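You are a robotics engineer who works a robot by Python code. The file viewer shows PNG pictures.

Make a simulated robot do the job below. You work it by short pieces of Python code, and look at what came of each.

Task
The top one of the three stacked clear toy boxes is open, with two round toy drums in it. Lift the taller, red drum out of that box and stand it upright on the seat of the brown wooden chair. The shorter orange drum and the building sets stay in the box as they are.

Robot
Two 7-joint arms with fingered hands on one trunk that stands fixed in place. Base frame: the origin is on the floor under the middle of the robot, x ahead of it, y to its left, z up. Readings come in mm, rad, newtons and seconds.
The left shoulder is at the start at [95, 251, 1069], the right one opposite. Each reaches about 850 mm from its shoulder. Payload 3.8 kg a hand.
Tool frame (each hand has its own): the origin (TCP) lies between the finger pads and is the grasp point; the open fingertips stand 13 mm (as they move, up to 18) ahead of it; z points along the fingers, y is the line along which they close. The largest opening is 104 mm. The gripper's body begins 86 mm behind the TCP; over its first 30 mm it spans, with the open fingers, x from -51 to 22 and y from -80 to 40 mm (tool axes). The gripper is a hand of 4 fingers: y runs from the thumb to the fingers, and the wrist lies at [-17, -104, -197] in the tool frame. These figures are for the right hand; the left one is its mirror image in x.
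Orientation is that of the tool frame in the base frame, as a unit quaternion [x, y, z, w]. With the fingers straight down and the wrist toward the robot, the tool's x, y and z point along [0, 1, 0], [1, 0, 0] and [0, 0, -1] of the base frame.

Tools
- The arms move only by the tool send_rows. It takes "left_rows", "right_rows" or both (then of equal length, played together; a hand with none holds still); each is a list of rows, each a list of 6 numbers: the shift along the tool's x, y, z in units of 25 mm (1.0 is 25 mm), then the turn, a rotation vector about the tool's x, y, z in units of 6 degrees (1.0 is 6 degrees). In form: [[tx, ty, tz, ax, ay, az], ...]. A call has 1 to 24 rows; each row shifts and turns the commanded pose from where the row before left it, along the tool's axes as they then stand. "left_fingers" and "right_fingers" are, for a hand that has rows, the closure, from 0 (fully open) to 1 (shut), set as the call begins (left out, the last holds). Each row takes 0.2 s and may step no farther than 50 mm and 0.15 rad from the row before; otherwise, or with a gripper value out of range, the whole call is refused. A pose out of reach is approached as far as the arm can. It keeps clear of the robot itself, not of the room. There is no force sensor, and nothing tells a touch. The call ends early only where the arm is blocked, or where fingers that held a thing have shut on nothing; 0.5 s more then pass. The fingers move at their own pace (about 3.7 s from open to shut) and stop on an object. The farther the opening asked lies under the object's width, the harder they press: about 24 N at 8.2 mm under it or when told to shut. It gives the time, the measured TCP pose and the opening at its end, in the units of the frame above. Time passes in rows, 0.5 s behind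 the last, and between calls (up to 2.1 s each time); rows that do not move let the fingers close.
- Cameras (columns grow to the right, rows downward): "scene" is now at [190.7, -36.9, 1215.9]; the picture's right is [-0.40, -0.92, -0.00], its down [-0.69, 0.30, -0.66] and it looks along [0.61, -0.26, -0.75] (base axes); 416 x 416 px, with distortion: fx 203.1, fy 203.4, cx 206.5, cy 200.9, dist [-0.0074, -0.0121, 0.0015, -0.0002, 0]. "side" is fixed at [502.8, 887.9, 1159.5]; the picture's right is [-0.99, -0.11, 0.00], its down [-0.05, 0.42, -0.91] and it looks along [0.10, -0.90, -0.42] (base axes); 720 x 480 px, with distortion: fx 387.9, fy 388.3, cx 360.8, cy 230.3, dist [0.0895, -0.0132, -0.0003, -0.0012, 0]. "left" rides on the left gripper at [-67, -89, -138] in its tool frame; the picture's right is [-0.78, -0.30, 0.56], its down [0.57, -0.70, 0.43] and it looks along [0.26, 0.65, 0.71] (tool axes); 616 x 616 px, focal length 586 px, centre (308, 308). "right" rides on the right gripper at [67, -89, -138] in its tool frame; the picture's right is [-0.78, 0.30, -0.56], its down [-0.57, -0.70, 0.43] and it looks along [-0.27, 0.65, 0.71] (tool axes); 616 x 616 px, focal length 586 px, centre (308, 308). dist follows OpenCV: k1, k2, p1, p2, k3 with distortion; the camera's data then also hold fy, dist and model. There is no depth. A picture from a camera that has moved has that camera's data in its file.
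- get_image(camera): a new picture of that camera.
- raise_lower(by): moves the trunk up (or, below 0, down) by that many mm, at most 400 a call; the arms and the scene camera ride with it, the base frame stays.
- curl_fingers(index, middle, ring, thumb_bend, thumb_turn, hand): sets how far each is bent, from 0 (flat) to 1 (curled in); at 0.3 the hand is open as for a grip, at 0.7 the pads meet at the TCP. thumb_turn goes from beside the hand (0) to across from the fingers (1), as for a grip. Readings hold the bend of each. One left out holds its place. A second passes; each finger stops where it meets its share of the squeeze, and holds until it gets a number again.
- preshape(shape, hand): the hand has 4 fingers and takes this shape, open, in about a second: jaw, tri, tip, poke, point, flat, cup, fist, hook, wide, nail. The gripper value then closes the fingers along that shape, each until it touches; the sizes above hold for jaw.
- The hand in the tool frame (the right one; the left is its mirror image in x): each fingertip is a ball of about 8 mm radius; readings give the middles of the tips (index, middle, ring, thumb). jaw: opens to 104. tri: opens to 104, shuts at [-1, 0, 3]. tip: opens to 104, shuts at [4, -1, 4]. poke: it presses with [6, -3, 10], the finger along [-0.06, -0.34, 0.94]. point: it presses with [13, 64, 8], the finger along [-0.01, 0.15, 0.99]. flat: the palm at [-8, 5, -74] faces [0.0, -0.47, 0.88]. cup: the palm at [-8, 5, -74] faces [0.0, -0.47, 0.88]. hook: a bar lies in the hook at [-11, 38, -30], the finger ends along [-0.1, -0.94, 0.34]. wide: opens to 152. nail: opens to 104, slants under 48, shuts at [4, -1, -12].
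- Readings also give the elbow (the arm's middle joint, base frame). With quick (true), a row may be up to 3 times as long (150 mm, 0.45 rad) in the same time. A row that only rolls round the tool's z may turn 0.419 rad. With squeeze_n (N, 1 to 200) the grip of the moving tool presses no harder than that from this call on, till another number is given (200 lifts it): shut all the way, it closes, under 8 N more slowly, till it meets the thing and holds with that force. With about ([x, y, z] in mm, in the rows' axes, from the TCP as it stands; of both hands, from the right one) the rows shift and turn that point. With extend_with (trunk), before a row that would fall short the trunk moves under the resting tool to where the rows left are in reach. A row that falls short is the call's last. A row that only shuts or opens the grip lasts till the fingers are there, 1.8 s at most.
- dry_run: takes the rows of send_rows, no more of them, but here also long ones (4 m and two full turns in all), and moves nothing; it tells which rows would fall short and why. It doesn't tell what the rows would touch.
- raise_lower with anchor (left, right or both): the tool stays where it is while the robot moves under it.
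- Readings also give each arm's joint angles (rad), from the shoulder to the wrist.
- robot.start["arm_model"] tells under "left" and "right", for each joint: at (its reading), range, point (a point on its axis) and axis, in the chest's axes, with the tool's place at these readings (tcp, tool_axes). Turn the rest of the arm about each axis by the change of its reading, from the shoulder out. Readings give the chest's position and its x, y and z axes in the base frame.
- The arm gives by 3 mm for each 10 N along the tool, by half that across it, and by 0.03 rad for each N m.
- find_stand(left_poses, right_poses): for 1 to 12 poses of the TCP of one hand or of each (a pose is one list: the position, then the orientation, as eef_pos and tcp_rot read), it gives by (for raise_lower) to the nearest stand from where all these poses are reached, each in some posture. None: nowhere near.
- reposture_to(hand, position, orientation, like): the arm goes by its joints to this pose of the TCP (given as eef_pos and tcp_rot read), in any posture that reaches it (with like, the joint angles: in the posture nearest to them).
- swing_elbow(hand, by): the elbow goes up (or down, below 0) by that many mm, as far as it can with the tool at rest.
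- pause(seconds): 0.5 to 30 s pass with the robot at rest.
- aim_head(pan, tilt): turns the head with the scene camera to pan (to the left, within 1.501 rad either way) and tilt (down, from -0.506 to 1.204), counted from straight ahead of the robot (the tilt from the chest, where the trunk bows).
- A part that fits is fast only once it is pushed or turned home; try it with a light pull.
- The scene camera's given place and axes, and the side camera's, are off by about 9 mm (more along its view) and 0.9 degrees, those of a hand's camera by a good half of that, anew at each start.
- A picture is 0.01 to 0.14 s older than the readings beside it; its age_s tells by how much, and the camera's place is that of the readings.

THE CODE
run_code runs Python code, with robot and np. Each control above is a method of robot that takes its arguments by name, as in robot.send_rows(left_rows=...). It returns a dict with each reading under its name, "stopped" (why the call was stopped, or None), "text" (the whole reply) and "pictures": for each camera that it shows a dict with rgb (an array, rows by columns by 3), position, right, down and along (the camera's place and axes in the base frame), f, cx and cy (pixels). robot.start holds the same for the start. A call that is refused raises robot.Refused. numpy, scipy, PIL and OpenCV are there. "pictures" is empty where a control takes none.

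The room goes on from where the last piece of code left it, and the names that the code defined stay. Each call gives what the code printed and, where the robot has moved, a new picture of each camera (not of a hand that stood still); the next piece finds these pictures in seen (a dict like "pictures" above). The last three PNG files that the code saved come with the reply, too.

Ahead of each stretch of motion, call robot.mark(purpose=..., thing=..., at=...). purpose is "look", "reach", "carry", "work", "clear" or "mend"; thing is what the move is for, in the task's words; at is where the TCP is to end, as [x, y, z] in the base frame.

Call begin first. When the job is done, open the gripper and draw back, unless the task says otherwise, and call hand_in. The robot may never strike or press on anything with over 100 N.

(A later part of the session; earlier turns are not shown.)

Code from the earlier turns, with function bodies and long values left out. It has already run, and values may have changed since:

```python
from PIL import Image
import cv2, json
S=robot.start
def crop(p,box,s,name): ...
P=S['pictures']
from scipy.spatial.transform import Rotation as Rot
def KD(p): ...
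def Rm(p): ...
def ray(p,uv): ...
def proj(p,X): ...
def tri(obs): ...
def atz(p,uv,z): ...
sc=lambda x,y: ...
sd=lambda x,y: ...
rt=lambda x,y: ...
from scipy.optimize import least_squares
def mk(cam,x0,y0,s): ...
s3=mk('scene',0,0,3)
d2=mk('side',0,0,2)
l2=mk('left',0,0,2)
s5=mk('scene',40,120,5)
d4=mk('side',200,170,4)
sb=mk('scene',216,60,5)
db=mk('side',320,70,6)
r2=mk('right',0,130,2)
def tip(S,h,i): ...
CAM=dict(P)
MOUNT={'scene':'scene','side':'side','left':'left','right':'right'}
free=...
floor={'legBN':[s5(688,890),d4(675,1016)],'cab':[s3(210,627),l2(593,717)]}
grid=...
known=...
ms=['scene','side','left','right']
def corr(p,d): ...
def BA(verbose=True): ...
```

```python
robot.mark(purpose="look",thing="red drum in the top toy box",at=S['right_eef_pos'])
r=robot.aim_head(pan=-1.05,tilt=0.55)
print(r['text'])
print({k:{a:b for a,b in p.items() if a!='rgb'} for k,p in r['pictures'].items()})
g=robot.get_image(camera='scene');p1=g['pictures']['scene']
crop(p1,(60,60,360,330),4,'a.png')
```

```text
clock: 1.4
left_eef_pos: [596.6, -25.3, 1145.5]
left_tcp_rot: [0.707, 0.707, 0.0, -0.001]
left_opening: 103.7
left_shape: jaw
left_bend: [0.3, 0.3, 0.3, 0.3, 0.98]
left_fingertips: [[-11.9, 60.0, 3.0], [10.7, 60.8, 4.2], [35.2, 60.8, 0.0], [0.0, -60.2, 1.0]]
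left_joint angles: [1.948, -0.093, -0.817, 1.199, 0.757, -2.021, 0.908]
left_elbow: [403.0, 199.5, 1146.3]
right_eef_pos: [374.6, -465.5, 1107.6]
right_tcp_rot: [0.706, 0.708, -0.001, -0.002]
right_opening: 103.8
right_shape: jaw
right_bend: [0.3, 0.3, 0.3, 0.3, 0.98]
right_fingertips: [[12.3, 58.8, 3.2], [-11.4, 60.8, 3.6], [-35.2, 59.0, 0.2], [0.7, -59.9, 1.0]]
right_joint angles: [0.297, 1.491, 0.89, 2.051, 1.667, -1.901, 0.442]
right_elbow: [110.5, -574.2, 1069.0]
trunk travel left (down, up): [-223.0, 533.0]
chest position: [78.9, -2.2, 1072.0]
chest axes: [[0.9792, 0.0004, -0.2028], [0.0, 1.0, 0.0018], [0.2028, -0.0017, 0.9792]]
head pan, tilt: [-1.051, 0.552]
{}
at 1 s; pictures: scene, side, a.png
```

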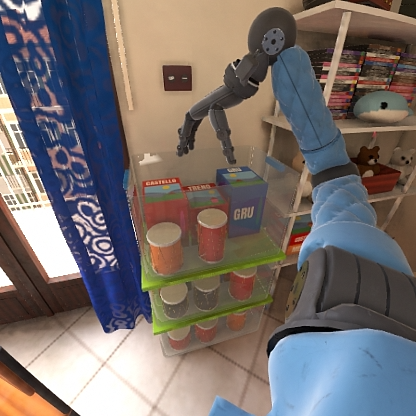

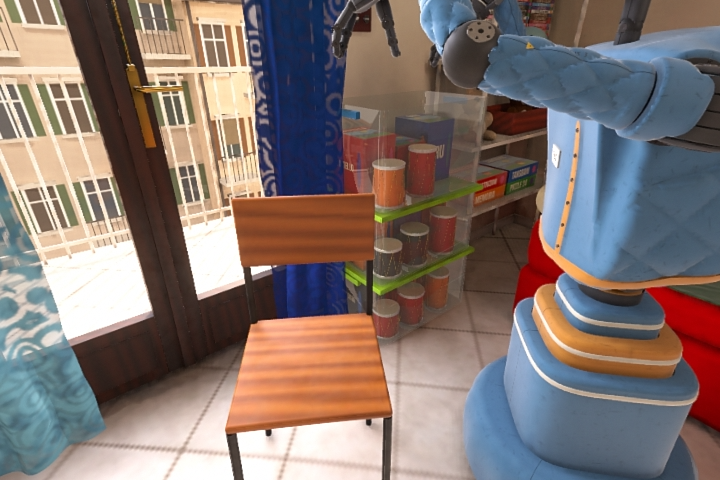

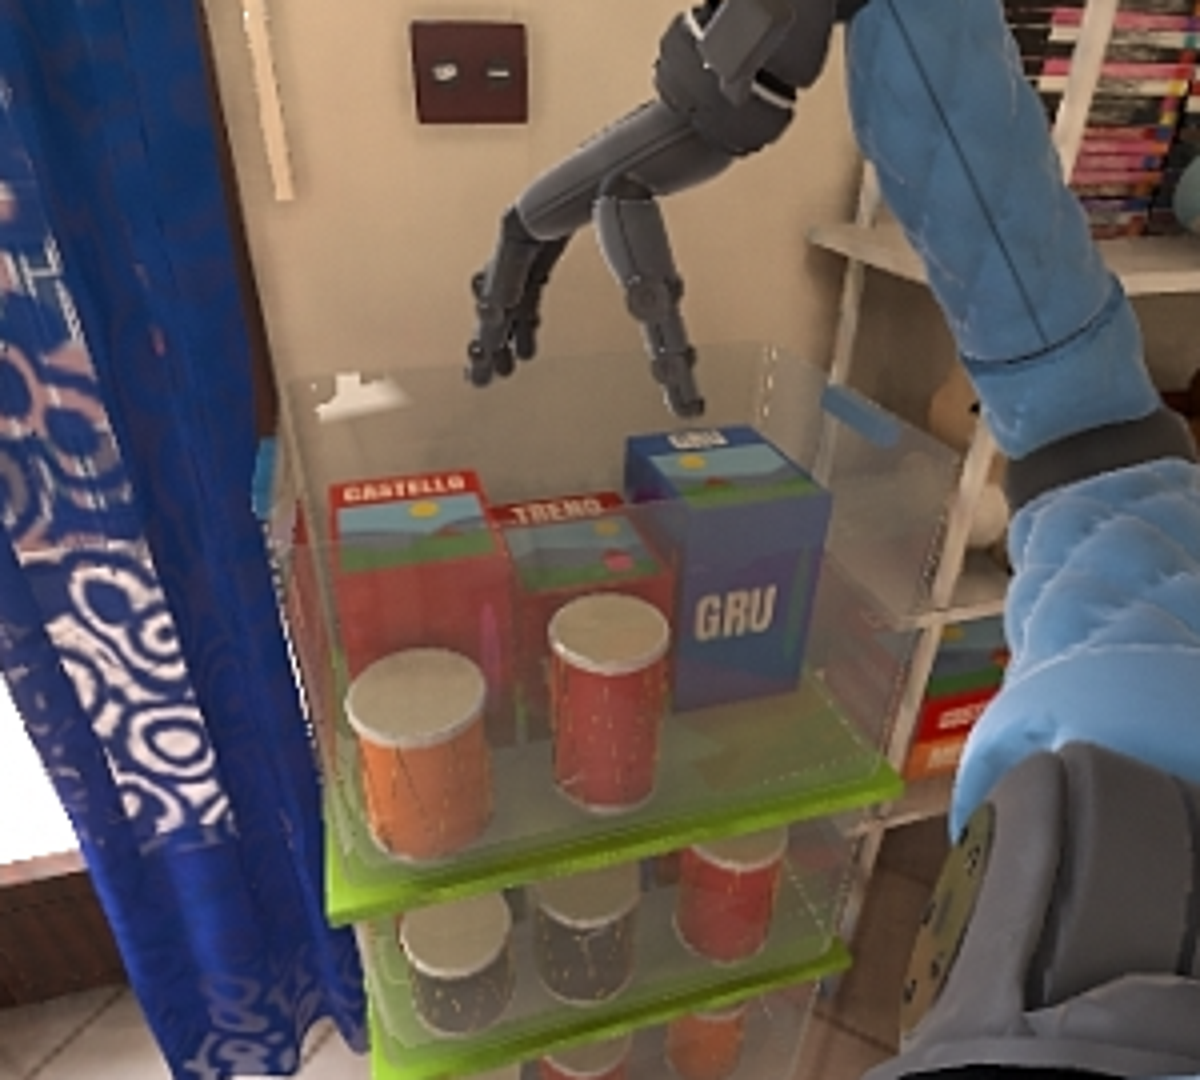

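```python
def avg(cam,n=6):
    ps=[robot.get_image(camera=cam)['pictures'][cam] for _ in range(n)]
    q=dict(ps[0]);q['rgb']=np.mean([np.asarray(p['rgb'],float) for p in ps],0);return q
p1=avg('scene');sd1=avg('side')
print({a:b for a,b in p1.items() if a!='rgb'})
crop(p1,(115,135,315,315),6,'a.png')
crop(p1,(0,0,416,416),3,'b.png')
crop(sd1,(320,70,510,260),6,'c.png')
```

```text
{'position': array([ 161.2,  -89.5, 1243.6]), 'right': array([-0.9, -0.5,  0. ]), 'down': array([-0.3,  0.5, -0.8]), 'along': array([ 0.4, -0.7, -0.5]), 'f': 203.1, 'cx': 206.5, 'cy': 200.9, 'fy': 203.4, 'dist': array([-0., -0.,  0., -0.,  0.]), 'model': 'radial', 'age_s': 0.031}
at 1 s; pictures: a.png, b.png, c.png
```

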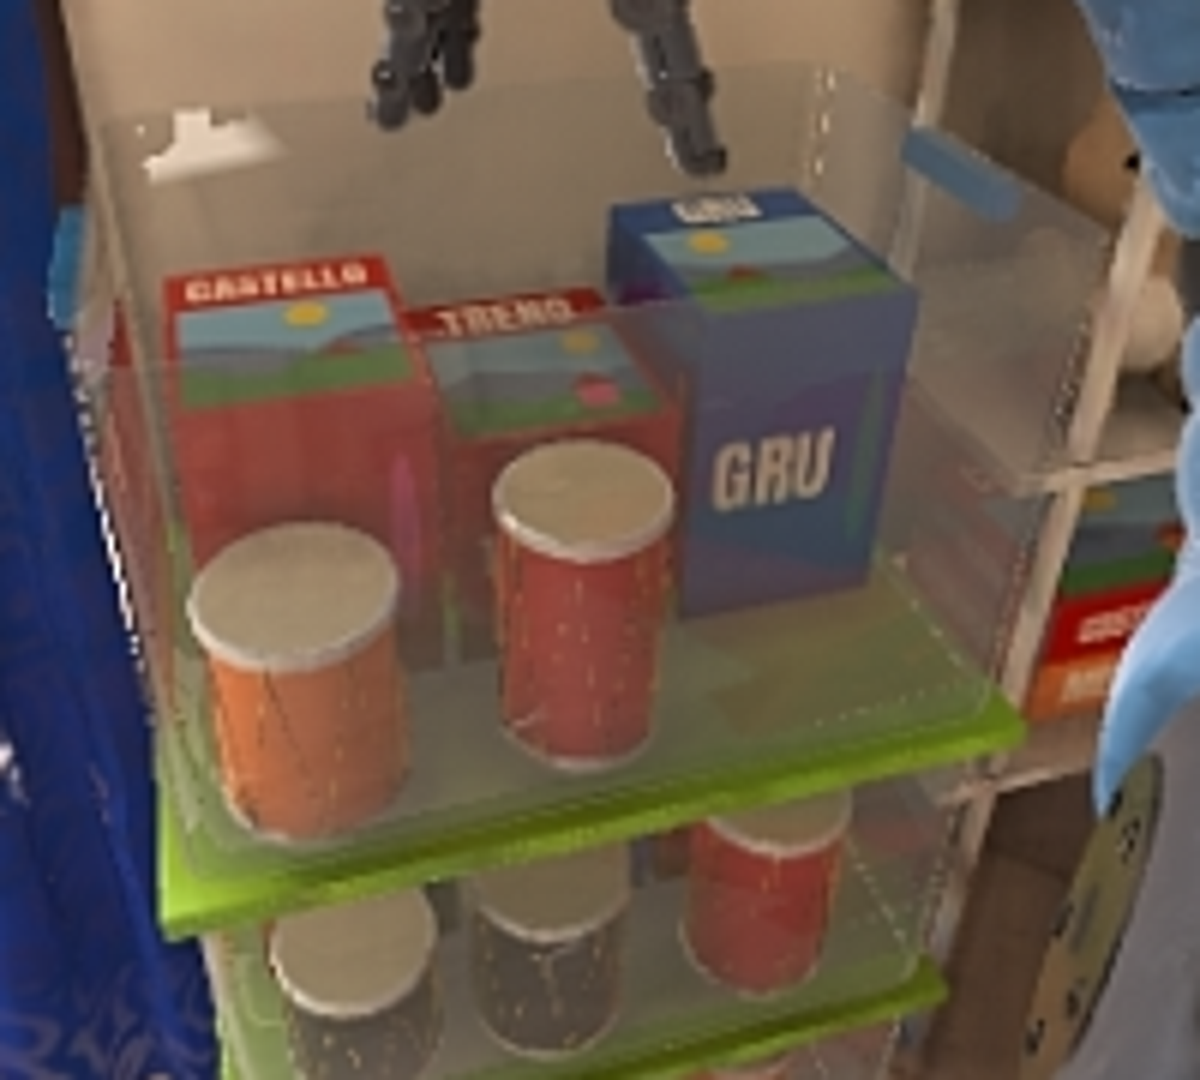

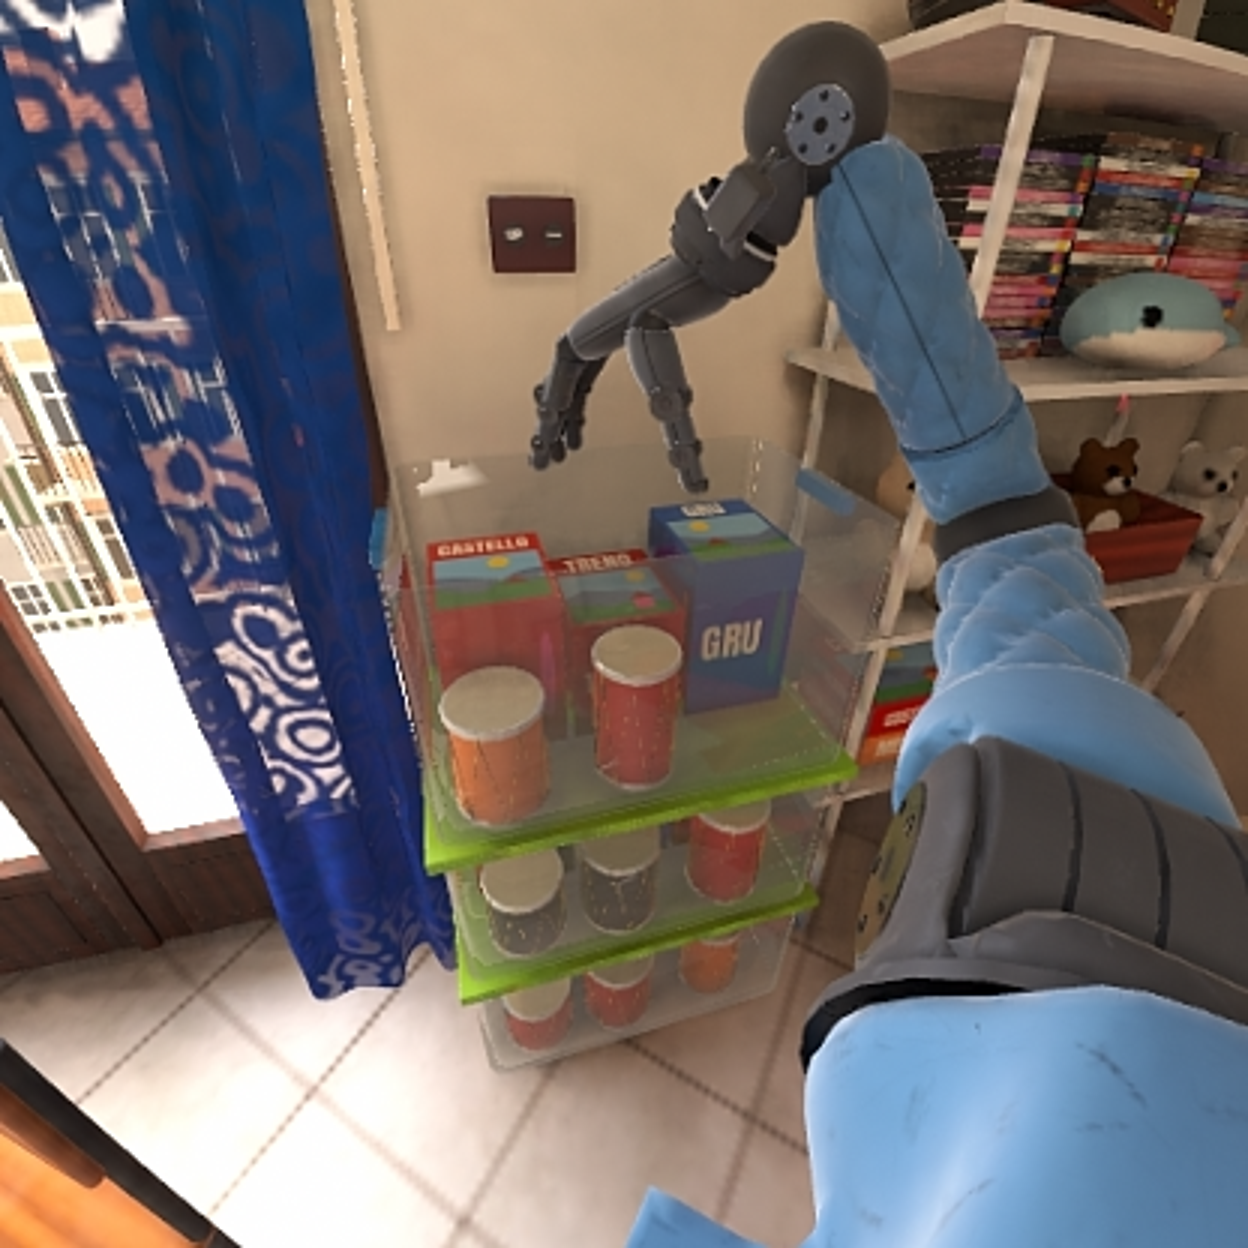

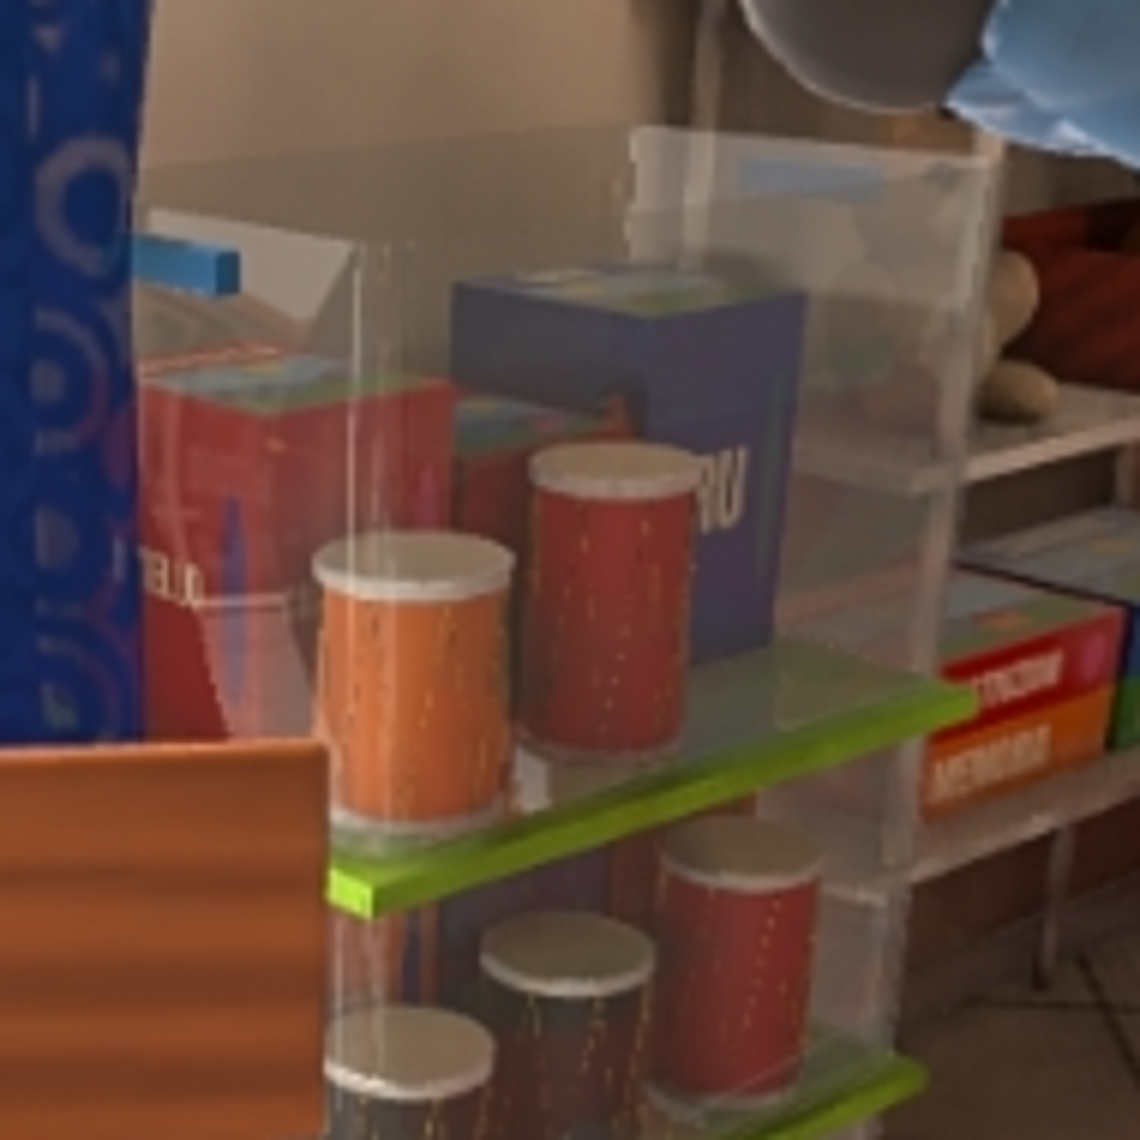

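```python
CAM['scene1']=p1;MOUNT['scene1']='scene'
t6=mk('scene1',115,135,6);t3=mk('scene1',0,0,3)
S1=r
free['red'].append(t6(584,494));free['orange'].append(t6(294,589));free['lidFL'].append(t6(162,919))
free['casFL'].append(t6(172,412));free['casFR'].append(t6(433,377));free['gruBL'].append(t6(610,207))
free['lidFR']=[t6(1027,721),db(978,690)]
free['gruFL']=[t6(699,314),db(651,317)]
free['gruFR']=[t6(918,288),db(806,291)]
free['gruBR']=[t6(795,187),db(615,262)]
free['treFR']=[t6(681,409),db(635,425),sb(812,549)]
free['casBR']=[t6(384,254),sb(565,296),db(275,345)]
free['lid2FL'].append(t3(461,995));free['lid2FR'].append(t6(947,986))
free['win2'].append(t3(147,835))
known+= [(t6(706,160),tip(S1,'right',3)),(t6(391,114),tip(S1,'right',0))]
grid+=[(t3(465,1223),0,0),(t3(313,1088),1,0),(t3(197,992),2,0),(t3(748,1118),-1,-1)]
D,C,X=BA()
u=X['lidFR']-X['lidFL'];print(u,np.linalg.norm(u),np.degrees(np.arctan2(u[1],u[0])))
```

```text
cost 43.95882537596942 214 grid [ 502.3 -233.3  332.9    0.1]
scene [-1.88, -9.18, 1.45, -0.5, -0.83, -0.16]
side [-1.09, 5.24, -1.04, -0.17, 0.64, -0.14]
left [-5.29, -0.5, 5.38, 0.55, 0.43, -0.45]
right [1.64, 1.88, 10.5, 0.1, -0.15, -0.12]
seatFF [850.1 353.9 444.5] [[-0.1, -0.8], [0.2, 0.1]]
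seatFN [513.  281.4 446. ] [[0.1, 0.6], [-0.3, -0.1]]
seatBN [585.  -39.8 450.6] [[-0.0, -0.1], [0.1, 0.0]]
backF [918.8  40.3 828.6] [[0.4, -0.0], [0.4, 0.3], [-2.2, -0.5]]
backN [580.5 -32.1 829.6] [[-0.0, 0.8], [-0.2, -0.4], [0.1, -0.2]]
win1 [1389.4 -187.3  305.1] [[-0.0, 0.5], [-1.3, -0.9], [2.5, 3.3]]
win2 [1275.6 -311.6  303.3] [[0.1, -0.4], [-0.5, 0.4], [0.3, 0.0]]
plate [1296.7 -259.2  873.8] [[-0.0, -0.5], [0.1, 0.3]]
htip [1183.5 -305.  1042.7] [[0.0, 0.0], [-0.0, -0.0]]
red [ 441.6 -640.2  810.5] [[-0.2, -0.4], [0.5, 0.4], [0.2, -0.2]]
orange [ 564.5 -506.5  781.2] [[0.0, -0.1], [0.7, 0.4], [0.3, -0.3], [-0.1, 0.0]]
lidFL [ 580.7 -380.   616.1] [[0.2, -0.1], [0.4, 0.2], [0.4, -0.6], [0.0, 0.3]]
casFL [ 658.7 -524.9  864.6] [[-1.0, -0.8], [-0.6, -0.8], [-0.9, 1.7], [0.5, 0.0]]
casFR [ 552.1 -633.1  864.4] [[0.7, 0.3], [-0.2, -0.1], [-1.2, 0.1]]
gruBL [ 559.1 -903.   881.2] [[-0.0, -0.2], [0.2, 0.3], [-0.0, -0.1]]
lid2FL [ 581.7 -382.4  315.7] [[0.3, -0.1], [0.1, 0.1], [-0.3, 0.0]]
lid2FR [ 169.7 -799.   301.9] [[-0.1, 0.0], [0.5, 0.1], [-0.2, -0.4]]
lidFR [ 167.5 -796.   614.4] [[-0.1, -0.1], [0.2, 0.1]]
gruFL [ 423.  -762.7  883.2] [[0.1, 0.2], [-0.2, -0.2]]
gruFR [ 309.  -877.1  882.1] [[0.0, 0.1], [-0.1, -0.1]]
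gruBR [  441.7 -1004.3   884.6] [[0.2, 0.3], [-0.2, -0.3]]
treFR [ 430.  -753.5  813. ] [[-0.6, 0.2], [-0.4, -0.2], [0.4, 0.4]]
casBR [ 681.4 -768.1  863.7] [[-0.0, 0.4], [0.2, 0.3], [-0.4, -0.8]]
legBN [593.8 -45.6   0. ] [[-0.1, -0.7], [0.3, 0.1]]
cab [1540.2  508.4    0. ] [[0.2, 0.8], [-0.6, -0.7]]
[[0.6, -0.7], [-0.1, 0.4], [-0.5, -0.4], [1.1, 0.6], [-0.8, 0.8], [2.1, -1.0], [-0.1, 0.1], [-0.2, 1.9], [-1.8, -1.0], [-0.3, 0.1]]
[-413.2 -416.1   -1.7] 586.386283198433 -134.80032153658757
at 1 s; pictures: none, as the robot has not moved
```

```python
O=np.r_[X['lidFL'][:2],0];U=np.r_[u[:2]/np.linalg.norm(u[:2]),0];V=np.array([-U[1],U[0],0]);Z=np.array([0,0,1.])
B=np.array([U,V,Z]);print(B.round(3).tolist())
tob=lambda x:(np.asarray(x)-O)@B.T;frb=lambda b:O+np.asarray(b)@B
for k in X: print(k,tob(X[k]))
def fitline(obs,dirn,x0):
    # line along box axis dirn
    oth=[i for i in range(3) if i!=dirn]
    def f(x):
        b=np.zeros(3);b[oth]=x;Q=frb(b);res=[]
        for c,uv in obs:
            o,d=ray(C[c],uv);n=np.cross(d,B[dirn]);n/=np.linalg.norm(n);res.append((Q-o)@n)
        return res
    s=least_squares(f,x0);return s.x,s.fun
print('front rim',fitline([r2(482,255),r2(625,676),r2(552,458),sb(790,400),sb(845,411),t6(620,307),t6(690,298),t6(125,367),t6(1000,258),db(640,210),db(800,187)],0,[10,970]))
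print('back rim',fitline([sb(450,101),sb(900,172),t6(300,102),t6(600,77),db(200,160),db(550,126)],0,[400,970]))
print('left rim',fitline([r2(520,80),r2(620,88),db(160,211),db(340,239)],1,[10,970]))
print('right rim',fitline([t6(880,95),t6(1070,205),db(660,128),db(950,153)],1,[580,970]))
def circ(c,r,n=60):
    a=np.linspace(0,2*np.pi,n);return np.array(c)+r*np.c_[np.cos(a),np.sin(a),0*a]
def overlay(p,box,s,curves,name):
    im=Image.fromarray(np.asarray(p['rgb']).astype('uint8')).crop(box);im=np.array(im.resize((im.width*s,im.height*s),Image.BICUBIC))
    for cu in curves:
        cu=np.asarray(cu,float);cu=cu[(cu-p['position'])@p['along']>20]
        if len(cu)==0: continue
        q=(proj(p,cu)-box[:2]+.5)*s-.5
        cv2.polylines(im,[np.clip(q,-1e5,1e5).round().astype(np.int32)],False,(0,255,255),1,cv2.LINE_AA)
    Image.fromarray(im).save(name)
cur=[circ(X['red'],56),circ(np.r_[X['red'][:2],620],56),circ(X['orange'],60),circ(np.r_[X['orange'][:2],620],60)]
overlay(C['scene1'],(115,135,315,315),6,cur,'a.png');overlay(C['right'],(0,130,616,616),2,cur,'b.png');overlay(C['side'],(320,70,510,260),6,cur,'c.png')
```

```text
[[-0.705, -0.71, 0.0], [0.71, -0.705, 0.0], [0.0, 0.0, 1.0]]
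seatFF [-710.5 -325.9  444.5]
seatFN [-421.6 -514.   446. ]
seatBN [-244.4 -236.6  450.6]
backF [-536.5  -56.3  828.6]
backN [-246.7 -245.3  829.6]
win1 [-706.6  438.1  305.1]
win2 [-538.2  444.9  303.3]
plate [-590.2  422.9  873.8]
htip [-477.9  374.9 1042.7]
red [282.7  84.7 810.5]
orange [101.2  77.7 781.2]
lidFL [  0.    0.  616.1]
casFL [ 47.9 157.5 864.6]
casFR [199.8 158.1 864.4]
gruBL [386.3 353.2 881.2]
lid2FL [  1.    2.4 315.7]
lid2FR [586.9   3.7 301.9]
lidFR [586.4  -0.  614.4]
gruFL [382.7 157.8 883.2]
gruFR [544.2 157.6 882.1]
gruBR [541.  341.3 884.6]
treFR [371.2 156.3 813. ]
casBR [204.5 345.  863.7]
legBN [-246.5 -226.3    0. ]
cab [-1306.4    54.8     0. ]
front rim (array([  9.9, 977.9]), array([ 1.6, -0.2,  1. , -1.9, -1.9, -1. , -1. ,  0.4, -0.5,  1.6,  2.2]))
back rim (array([345.5, 985. ]), array([-1.7, -3. ,  1.5,  2.4,  0.5,  0.4]))
left rim (array([ 16.2, 976.4]), array([ 0.2, -0.2,  0.4, -0.4]))
right rim (array([570.2, 977.9]), array([ 0.8, -0.8, -0.1,  0.1]))
at 1 s; pictures: a.png, b.png, c.png
```

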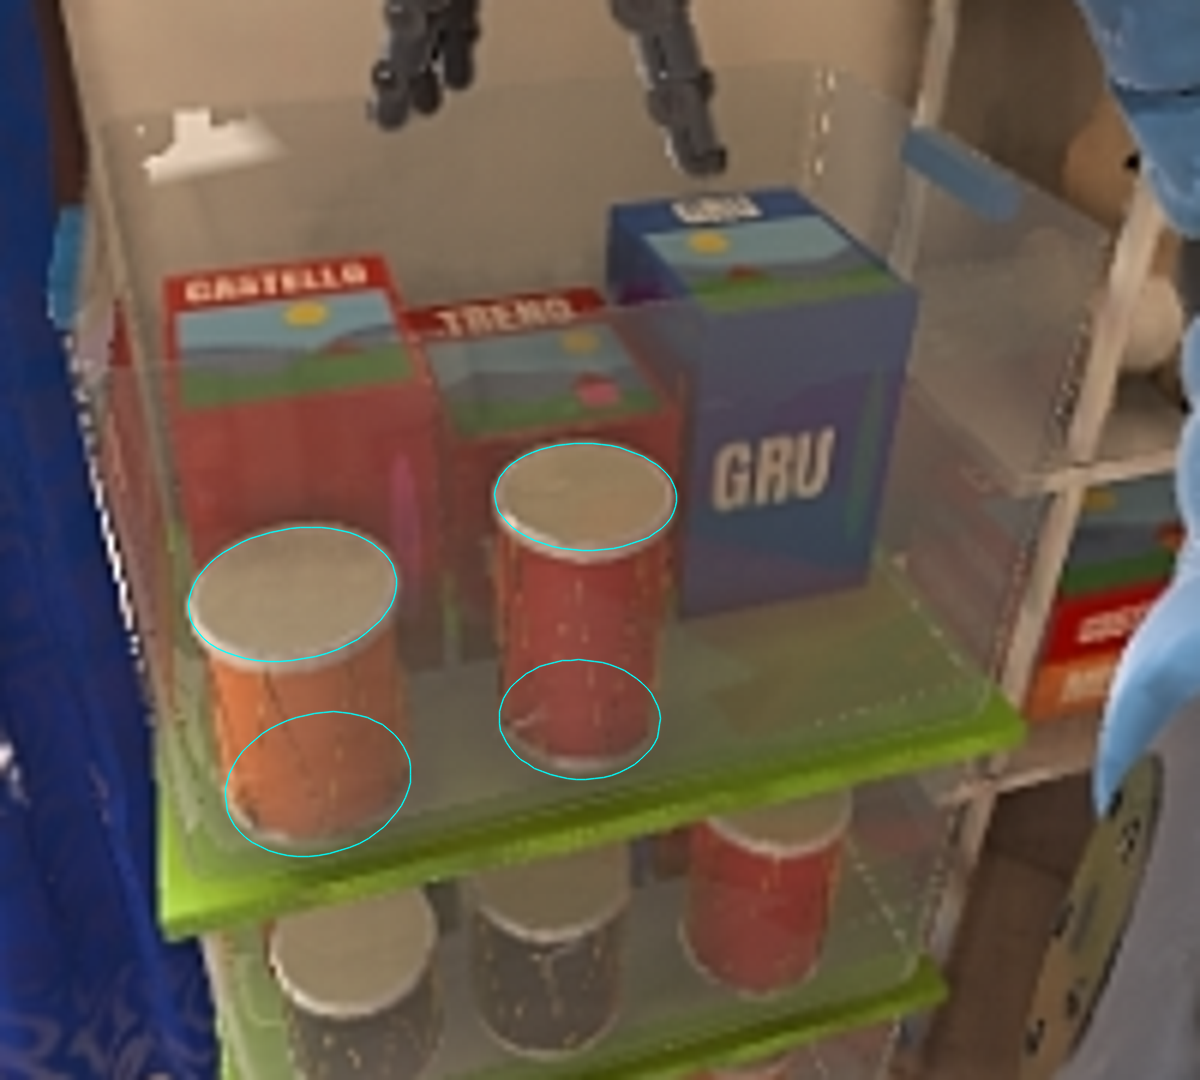

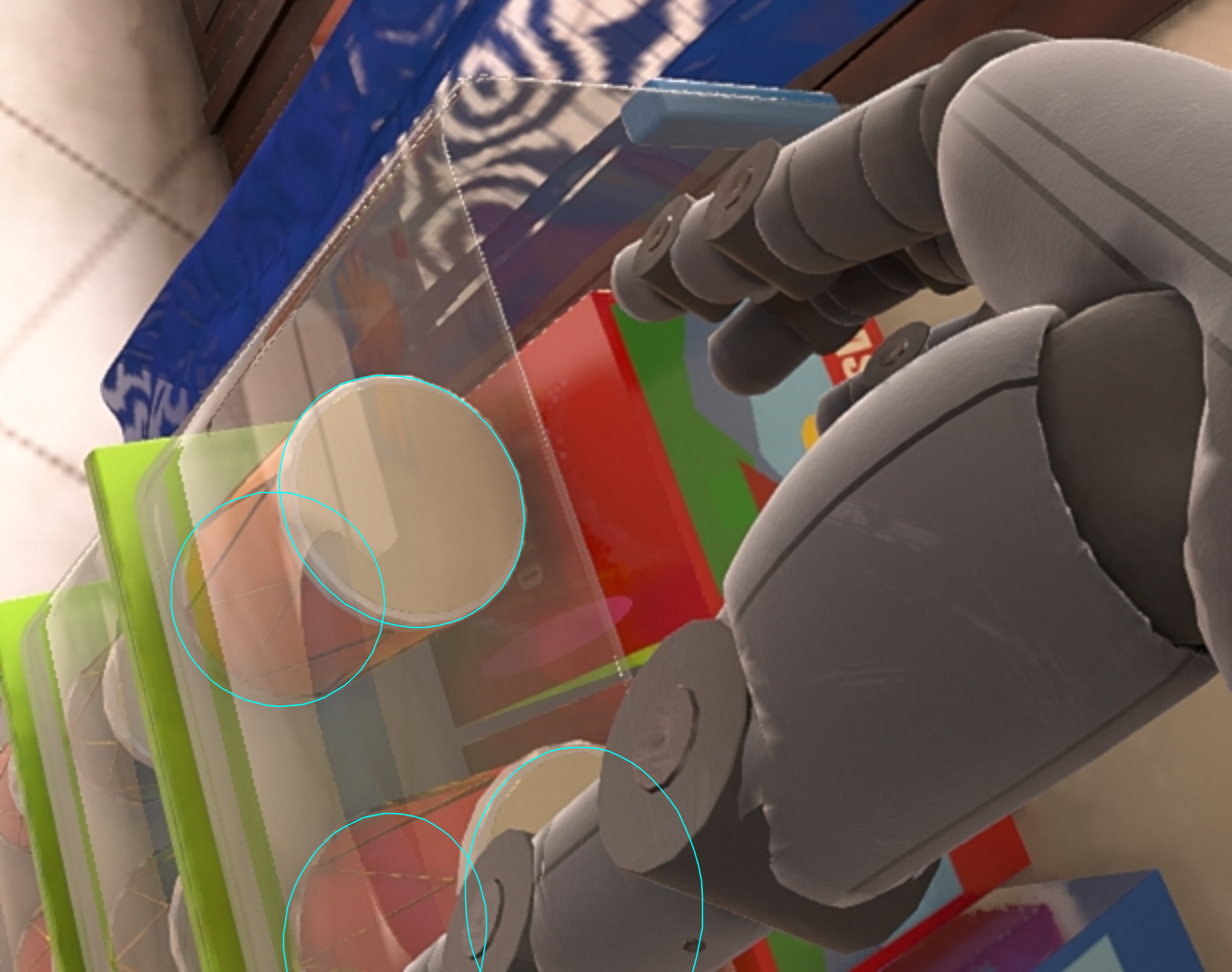

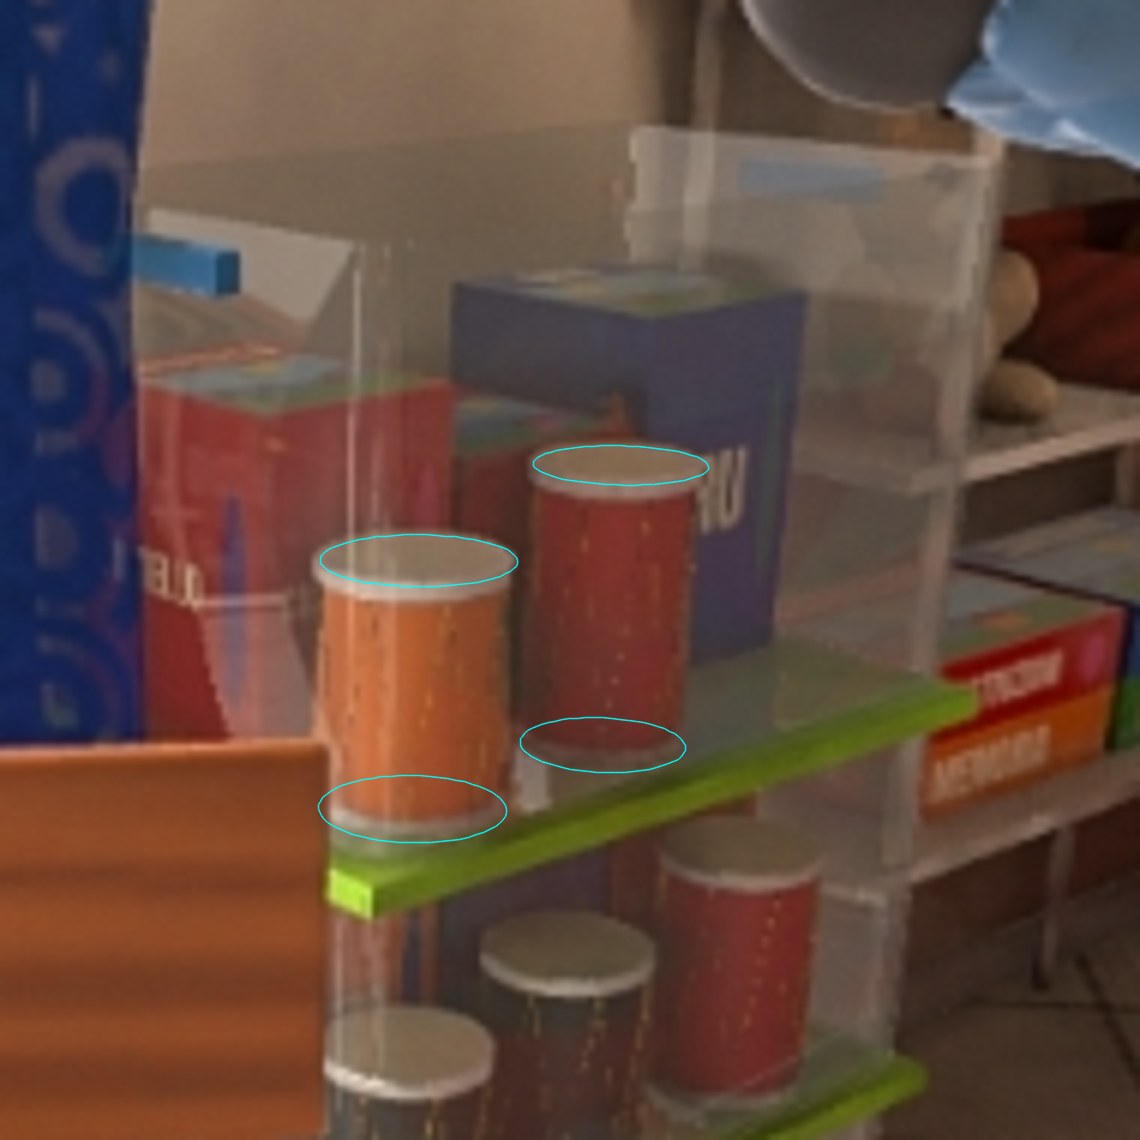

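```python
AM=S['arm_model']['right']
q0=np.array(AM['at']);PT=np.array(AM['point']);AX=np.array(AM['axis']);AX/=np.linalg.norm(AX,axis=1)[:,None];RG=np.array(AM['range'])
def chest(r): return np.array(r['chest position']),np.array(r['chest axes']).T
def fk(q,ch):
    R=np.eye(3);t=np.zeros(3);pts=[]
    for i in range(7):
        pts.append(R@PT[i]+t)
        Ri=Rot.from_rotvec(AX[i]*(q[i]-q0[i])).as_matrix()
        t=t+R@(PT[i]-Ri@PT[i]);R=R@Ri
    cp,cR=ch
    return cp+cR@(R@np.array(AM['tcp'])+t),cR@R@np.array(AM['tool_axes']).T,cp+np.array(pts)@cR.T
ch0=chest(S)
p,R,pts=fk(q0,ch0);print(p,R.round(2).tolist(),pts,np.linalg.norm(pts[3]-pts[1]),np.linalg.norm(pts[5]-pts[3]),R.T@(pts[5]-p))
for a in(0.035,.2,.4,.6,.8,1):
    q=q0.copy();q[3]=a;pp=fk(q,ch0)[2];print(a,np.linalg.norm(pp[5]-pp[1]))
def sph(p,c,r):
    d=c-p['position'];d/=np.linalg.norm(d);a=np.cross(d,[0,0,1]);a/=np.linalg.norm(a);b=np.cross(d,a);t=np.linspace(0,2*np.pi,40)
    return c+r*(np.outer(np.cos(t),a)+np.outer(np.sin(t),b))
c1=C['scene1']
cur=[pts,sph(c1,pts[5],38),sph(c1,pts[4],42),sph(c1,pts[3],50),sph(c1,.65*pts[5]+.35*pts[4],38),sph(c1,p+R@[67,-89,-138],25),sph(c1,pts[5]+R@[0,.6,.8]*85,36)]
overlay(c1,(160,0,400,260),5,cur,'a.png')
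def Rtool(yaw,phi=0,psi=0):
    a=np.radians(yaw);y=np.array([np.cos(a),np.sin(a),0]);z=-Z;x=np.cross(y,z)
    return np.c_[x,y,z]@Rot.from_euler('YX',[phi,psi],degrees=True).as_matrix()
def pose(p,R): return list(map(float,np.r_[p,Rot.from_matrix(R).as_quat()]))
for pp,RR in[([442,-640,790],Rtool(-135,-15)),([442,-640,1180],Rtool(-135,-15)),([630,170,615],Rtool(38)),([670,170,615],Rtool(38)),([718,157,615],Rtool(35)),([800,157,615],Rtool(35))]:
    print(pp,robot.find_stand(right_poses=[pose(pp,RR)])['text'])
```

```text
[ 370.9 -463.6 1110.8] [[-0.0, 1.0, 0.0], [1.0, 0.0, -0.0], [-0.0, 0.0, -1.0]] [[  94.5 -181.9 1069.1]
 [  94.5 -250.9 1069.1]
 [  95.3 -347.3 1061.3]
 [ 113.4 -574.1 1067.7]
 [ 167.5 -562.4 1150.6]
 [ 266.  -480.3 1307.2]
 [ 299.2 -480.3 1263.3]] 323.75589034779244 299.02185728785895 [ -16.8 -104.5 -196.6]
0.035 620.8956069679264
0.2 622.7799942147994
0.4 619.3943174812719
0.6 609.8294934859117
0.8 594.1813208244201
1 572.6068105725135
[442, -640, 790] by: -200.0
[442, -640, 1180] by: None
[630, 170, 615] by: -200.0
[670, 170, 615] by: -200.0
[718, 157, 615] by: -200.0
[800, 157, 615] by: None
at 1 s; pictures: scene, side, a.png
```

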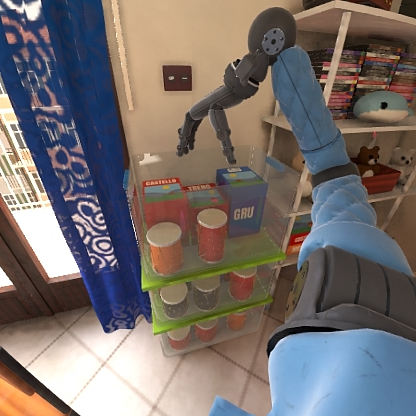

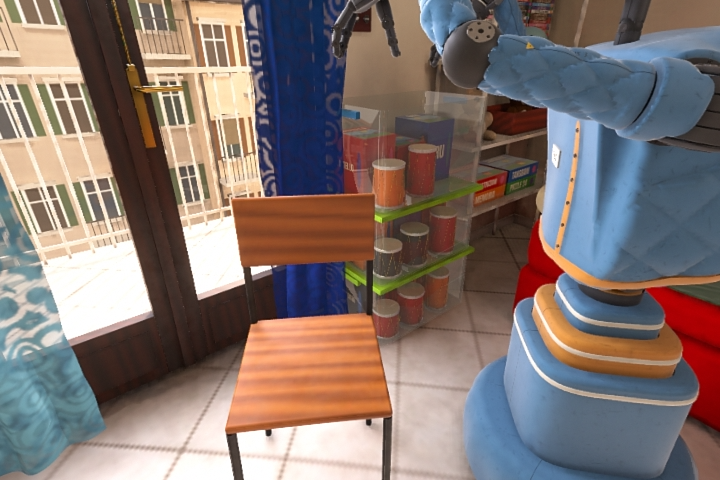

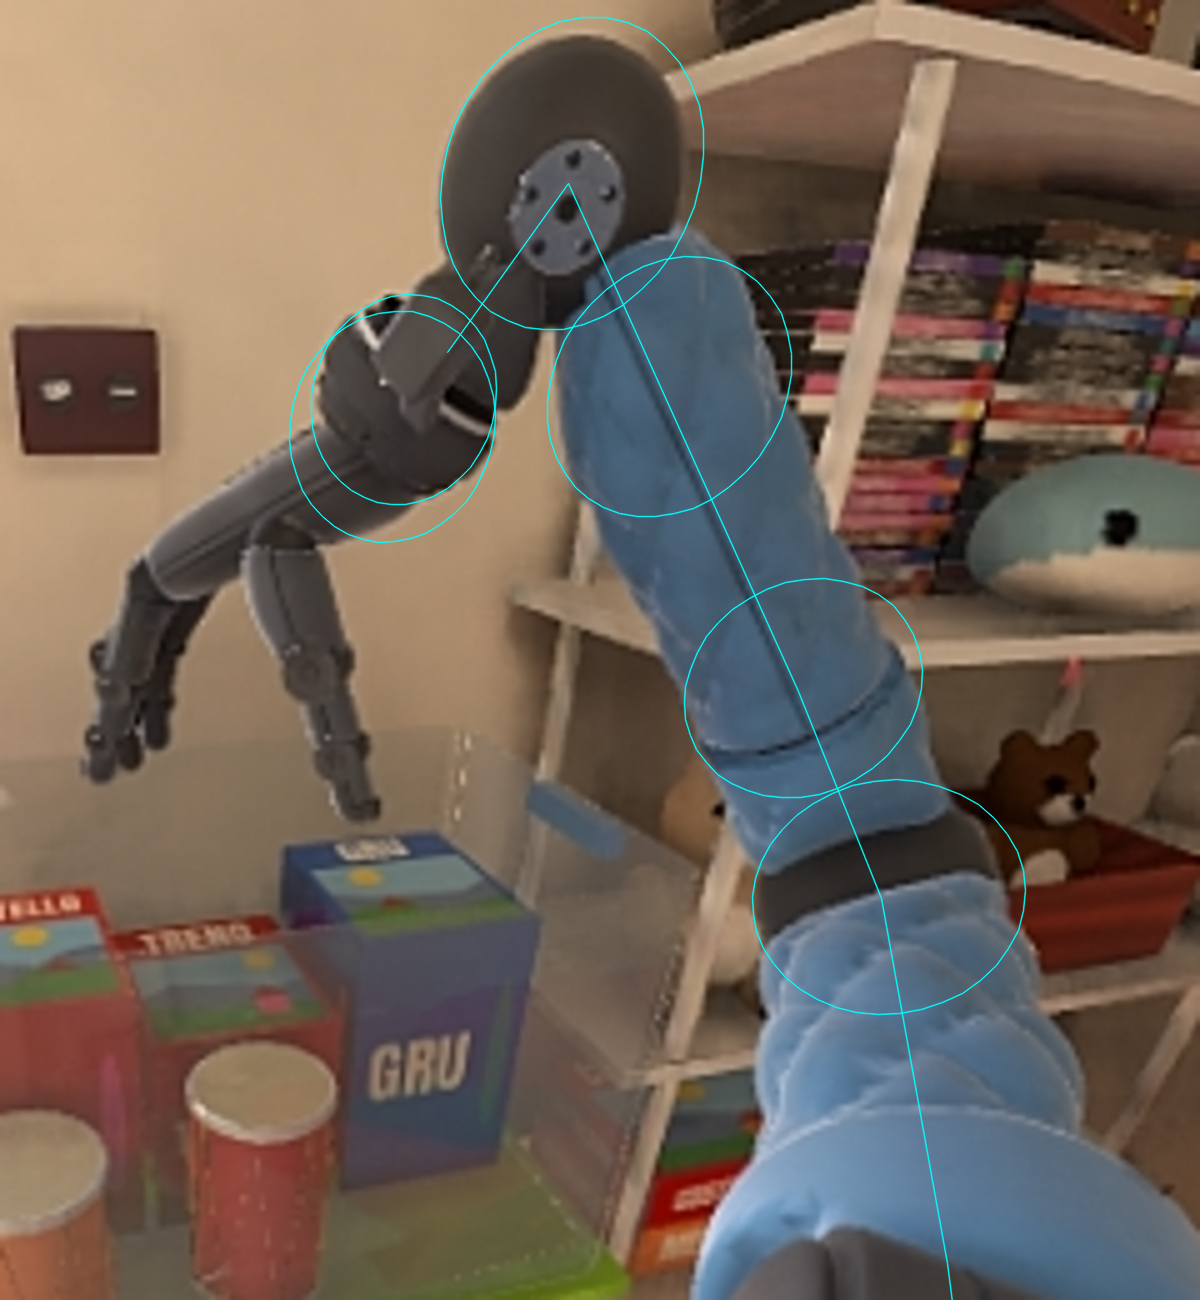

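```python
def rodr(a,t):
    K=np.array([[0,-a[2],a[1]],[a[2],0,-a[0]],[-a[1],a[0],0]]);return np.eye(3)+np.sin(t)*K+(1-np.cos(t))*K@K
TCP0=np.array(AM['tcp']);TA0=np.array(AM['tool_axes']).T
def fk(q,ch):
    R=np.eye(3);t=np.zeros(3);pts=[]
    for i in range(7):
        pts.append(R@PT[i]+t);Ri=rodr(AX[i],q[i]-q0[i]);t=t+R@(PT[i]-Ri@PT[i]);R=R@Ri
    cp,cR=ch
    return cp+cR@(R@TCP0+t),cR@R@TA0,cp+np.array(pts)@cR.T
def swivel(pts):
    s,e,w=pts[1],pts[3],pts[5];d=(w-s)/np.linalg.norm(w-s);up=Z-d*(Z@d);up/=np.linalg.norm(up);out=np.cross(d,up)
    return np.degrees(np.arctan2((e-s)@up,(e-s)@out))   # 0 out to the right, 90 up, -90 down
def ik(p,R,ch,qi,sw=None):
    def f(q):
        pp,RR,pts=fk(q,ch);E=RR.T@R
        r=np.r_[pp-p,150*Rot.from_matrix(E).as_rotvec()]
        if sw is None: return np.r_[r,.3*(q-qi)]
        return np.r_[r,.1*((swivel(pts)-sw+180)%360-180)]
    s=least_squares(f,np.clip(qi,RG[:,0]+.03,RG[:,1]-.03),bounds=(RG[:,0]+.02,RG[:,1]-.02),max_nfev=80)
    return s.x,np.linalg.norm(s.fun[:6])
def dbox(b,lo,hi): 
    return np.linalg.norm(np.maximum(np.maximum(np.array(lo)-b,b-np.array(hi)),0),axis=-1)
OB={'front':([14,9,620],[572,15,979]),'left':([14,9,620],[20,360,979]),'right':([566,9,620],[572,360,979]),'cas':([45,156,620],[203,348,866]),'tre':([210,156,620],[372,348,815]),'gru':([382,156,620],[545,348,884])}
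def spheres(p,R,pts=None):
    T=[([-17,-104,-197],38),([-17,-104+.6*50,-197+40],36),([-17,-104+.6*85,-197+68],37),([67,-89,-138],18),([72,-102,-152],22),
       ([-38,0,-86],14),([10,0,-86],14),([-39,45,-65],13),([12,45,-65],13),([-36,85,-14],10),([-11,85,-14],10),([14,85,-14],10),([-39,68,-38],12),([0,-84,-14],10),([0,-55,-55],14)]
    c=[p+R@a for a,_ in T];r=[b for _,b in T]
    if pts is not None:
        for t in np.linspace(.08,1,12): c.append(pts[5]+(pts[3]-pts[5])*t);r.append(35+13*t)
        for t in np.linspace(.1,.8,5): c.append(pts[3]+(pts[1]-pts[3])*t);r.append(52)
    return np.array(c),np.array(r)
def clear(p,R,pts=None):
    c,r=spheres(p,R,pts);b=tob(c);out={}
    for k,(lo,hi) in OB.items():
        d=dbox(b,lo,hi)-r;out[k]=(round(d.min()),int(d.argmin()))
    return out
DR=frb([282,84,811])
import time;t0=time.time()
for yaw,phi in[(-135,0),(-135,-8),(-135,-15),(-142,-8),(45,12),(45,16),(55,5),(55,10),(65,0),(65,5)]:
    R=Rtool(yaw,phi);p=DR-Z*22+R@[5,0,0]
    qi=q0.copy();qi[6]+= (1.5 if yaw<0 else -.5)
    qi=np.array([1.5,.6,1.5,1.,1.,-1.2,qi[6]])
    for sw in(0,30,60,90):
        q,e=ik(p,R,ch0,qi,sw);qi=q;pts=fk(q,ch0)[2]
        c,r_=spheres(p,R,pts);d=dbox(tob(c),*OB['front'])-r_
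        cl=clear(p,R,pts)
        print(yaw,phi,sw,round(swivel(pts)),'e',round(e,1),q.round(2).tolist(),'d',round(np.linalg.norm(pts[5]-pts[1])),'hand',round(d[:14].min()),d[:14].argmin(),'arm',round(d[14:].min()),cl['cas'],cl['tre'],cl['gru'])
print(time.time()-t0)
```

```text
-135 0 0 112 e 0.3 [2.24, 0.35, 2.55, 1.36, 2.81, -0.85, 2.0] d 520 hand 20 0 arm 7 (43, 3) (43, 11) (45, 11)
-135 0 30 112 e 0.2 [2.24, 0.35, 2.55, 1.36, 2.81, -0.85, 2.0] d 520 hand 20 0 arm 7 (43, 3) (43, 11) (45, 11)
-135 0 60 112 e 0.1 [2.24, 0.35, 2.55, 1.36, 2.81, -0.85, 2.0] d 520 hand 20 0 arm 7 (43, 3) (43, 11) (45, 11)
-135 0 90 112 e 0.1 [2.24, 0.35, 2.55, 1.35, 2.81, -0.85, 2.0] d 520 hand 20 0 arm 7 (43, 3) (43, 11) (45, 11)
-135 -8 0 113 e 8.7 [2.2, 0.36, 2.55, 1.26, 2.84, -0.97, 1.88] d 536 hand 28 12 arm 13 (32, 3) (42, 11) (44, 11)
-135 -8 30 113 e 8.7 [2.2, 0.36, 2.55, 1.26, 2.84, -0.97, 1.88] d 536 hand 28 12 arm 13 (32, 3) (42, 11) (44, 11)
-135 -8 60 113 e 8.7 [2.2, 0.36, 2.55, 1.26, 2.84, -0.97, 1.88] d 536 hand 28 12 arm 13 (32, 3) (42, 11) (44, 11)
-135 -8 90 113 e 8.7 [2.2, 0.36, 2.55, 1.26, 2.84, -0.97, 1.88] d 536 hand 28 12 arm 13 (32, 3) (42, 11) (44, 11)
-135 -15 0 114 e 19.5 [2.16, 0.37, 2.55, 1.19, 2.84, -1.05, 1.8] d 546 hand 32 9 arm 14 (20, 3) (38, 8) (42, 11)
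-135 -15 30 114 e 19.5 [2.16, 0.37, 2.55, 1.19, 2.84, -1.06, 1.8] d 546 hand 32 9 arm 14 (20, 3) (38, 8) (42, 11)
-135 -15 60 114 e 19.5 [2.16, 0.37, 2.55, 1.19, 2.84, -1.06, 1.8] d 546 hand 32 9 arm 14 (20, 3) (38, 8) (42, 11)
-135 -15 90 114 e 19.5 [2.16, 0.37, 2.55, 1.19, 2.84, -1.06, 1.8] d 546 hand 32 9 arm 14 (20, 3) (38, 8) (42, 11)
-142 -8 0 113 e 17.7 [2.2, 0.36, 2.55, 1.26, 2.84, -1.0, 1.97] d 536 hand 20 9 arm 14 (32, 3) (45, 14) (53, 11)
-142 -8 30 113 e 17.7 [2.2, 0.36, 2.55, 1.26, 2.84, -1.0, 1.97] d 536 hand 20 9 arm 14 (32, 3) (45, 14) (53, 11)
-142 -8 60 113 e 17.7 [2.2, 0.36, 2.55, 1.26, 2.84, -1.0, 1.97] d 536 hand 20 9 arm 14 (32, 3) (45, 14) (53, 11)
-142 -8 90 113 e 17.7 [2.2, 0.36, 2.55, 1.26, 2.84, -1.0, 1.97] d 537 hand 20 9 arm 14 (32, 3) (45, 14) (53, 11)
45 12 0 0 e 0.0 [1.08, 1.35, -0.94, 0.79, 2.18, -1.51, -1.38] d 595 hand 3 4 arm -23 (21, 12) (19, 12) (27, 2)
45 12 30 30 e 0.0 [1.96, 1.34, -2.3, 0.79, 2.68, -1.38, -1.54] d 595 hand 3 4 arm -4 (21, 12) (19, 12) (27, 2)
45 12 60 38 e 0.2 [2.09, 1.3, -2.55, 0.79, 2.82, -1.36, -1.59] d 595 hand 3 4 arm 0 (21, 12) (19, 12) (27, 2)
45 12 90 38 e 0.5 [2.08, 1.3, -2.55, 0.78, 2.83, -1.36, -1.6] d 596 hand 3 4 arm 0 (21, 12) (19, 12) (27, 2)
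45 16 0 0 e 0.0 [1.24, 1.28, -1.1, 0.63, 2.19, -1.61, -1.41] d 608 hand 15 4 arm -22 (19, 12) (17, 12) (22, 2)
45 16 30 30 e 0.0 [1.77, 1.27, -2.11, 0.63, 2.69, -1.5, -1.54] d 608 hand 15 4 arm -9 (19, 12) (17, 12) (22, 2)
45 16 60 39 e 0.1 [1.88, 1.24, -2.37, 0.63, 2.84, -1.49, -1.58] d 608 hand 15 4 arm -5 (19, 12) (17, 12) (22, 2)
45 16 90 39 e 0.2 [1.88, 1.24, -2.37, 0.63, 2.84, -1.49, -1.58] d 608 hand 15 4 arm -5 (19, 12) (17, 12) (22, 2)
55 5 0 0 e 0.0 [1.01, 1.38, -0.88, 0.87, 2.16, -1.5, -1.55] d 587 hand 2 4 arm -19 (35, 12) (36, 12) (36, 2)
55 5 30 30 e 0.0 [2.1, 1.36, -2.43, 0.87, 2.66, -1.34, -1.72] d 587 hand 2 4 arm 2 (35, 12) (36, 12) (36, 2)
55 5 60 34 e 0.2 [2.16, 1.33, -2.55, 0.87, 2.72, -1.34, -1.74] d 587 hand 2 4 arm 4 (35, 12) (36, 12) (36, 2)
55 5 90 34 e 0.5 [2.16, 1.33, -2.55, 0.86, 2.72, -1.34, -1.75] d 588 hand 2 4 arm 4 (35, 12) (36, 12) (36, 2)
55 10 0 0 e 0.0 [1.23, 1.3, -1.1, 0.7, 2.16, -1.61, -1.56] d 603 hand 16 4 arm -19 (32, 7) (32, 12) (31, 2)
55 10 30 30 e 0.0 [1.86, 1.28, -2.19, 0.7, 2.66, -1.49, -1.7] d 603 hand 16 4 arm -3 (32, 7) (32, 12) (31, 2)
55 10 60 41 e 0.1 [2.0, 1.24, -2.52, 0.7, 2.84, -1.46, -1.76] d 603 hand 16 4 arm 2 (32, 7) (32, 12) (31, 2)
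55 10 90 41 e 0.2 [2.01, 1.24, -2.52, 0.7, 2.84, -1.46, -1.76] d 603 hand 16 4 arm 2 (32, 7) (32, 12) (31, 2)
65 0 0 0 e 0.0 [1.03, 1.38, -0.9, 0.88, 2.15, -1.53, -1.73] d 586 hand 9 4 arm -17 (48, 7) (38, 13) (40, 2)
65 0 30 30 e 0.0 [2.11, 1.35, -2.44, 0.88, 2.64, -1.37, -1.9] d 586 hand 9 4 arm 4 (48, 7) (38, 13) (40, 2)
65 0 60 33 e 0.2 [2.17, 1.33, -2.55, 0.88, 2.7, -1.36, -1.92] d 587 hand 9 4 arm 5 (48, 7) (38, 13) (40, 2)
65 0 90 33 e 0.5 [2.16, 1.33, -2.55, 0.87, 2.7, -1.37, -1.92] d 587 hand 9 4 arm 5 (48, 7) (38, 13) (40, 2)
65 5 0 0 e 0.0 [1.25, 1.3, -1.11, 0.72, 2.14, -1.63, -1.73] d 601 hand 14 11 arm -17 (42, 7) (37, 13) (37, 2)
65 5 30 30 e 0.0 [1.9, 1.28, -2.23, 0.72, 2.63, -1.5, -1.87] d 601 hand 14 11 arm 0 (42, 7) (37, 13) (37, 2)
65 5 60 41 e 0.2 [2.04, 1.23, -2.55, 0.72, 2.81, -1.48, -1.94] d 601 hand 14 11 arm 5 (42, 7) (37, 13) (37, 2)
65 5 90 41 e 0.5 [2.03, 1.23, -2.55, 0.71, 2.82, -1.48, -1.94] d 602 hand 14 11 arm 5 (42, 7) (37, 13) (37, 2)
1.0162370204925537
at 1 s; pictures: none, as the robot has not moved
```

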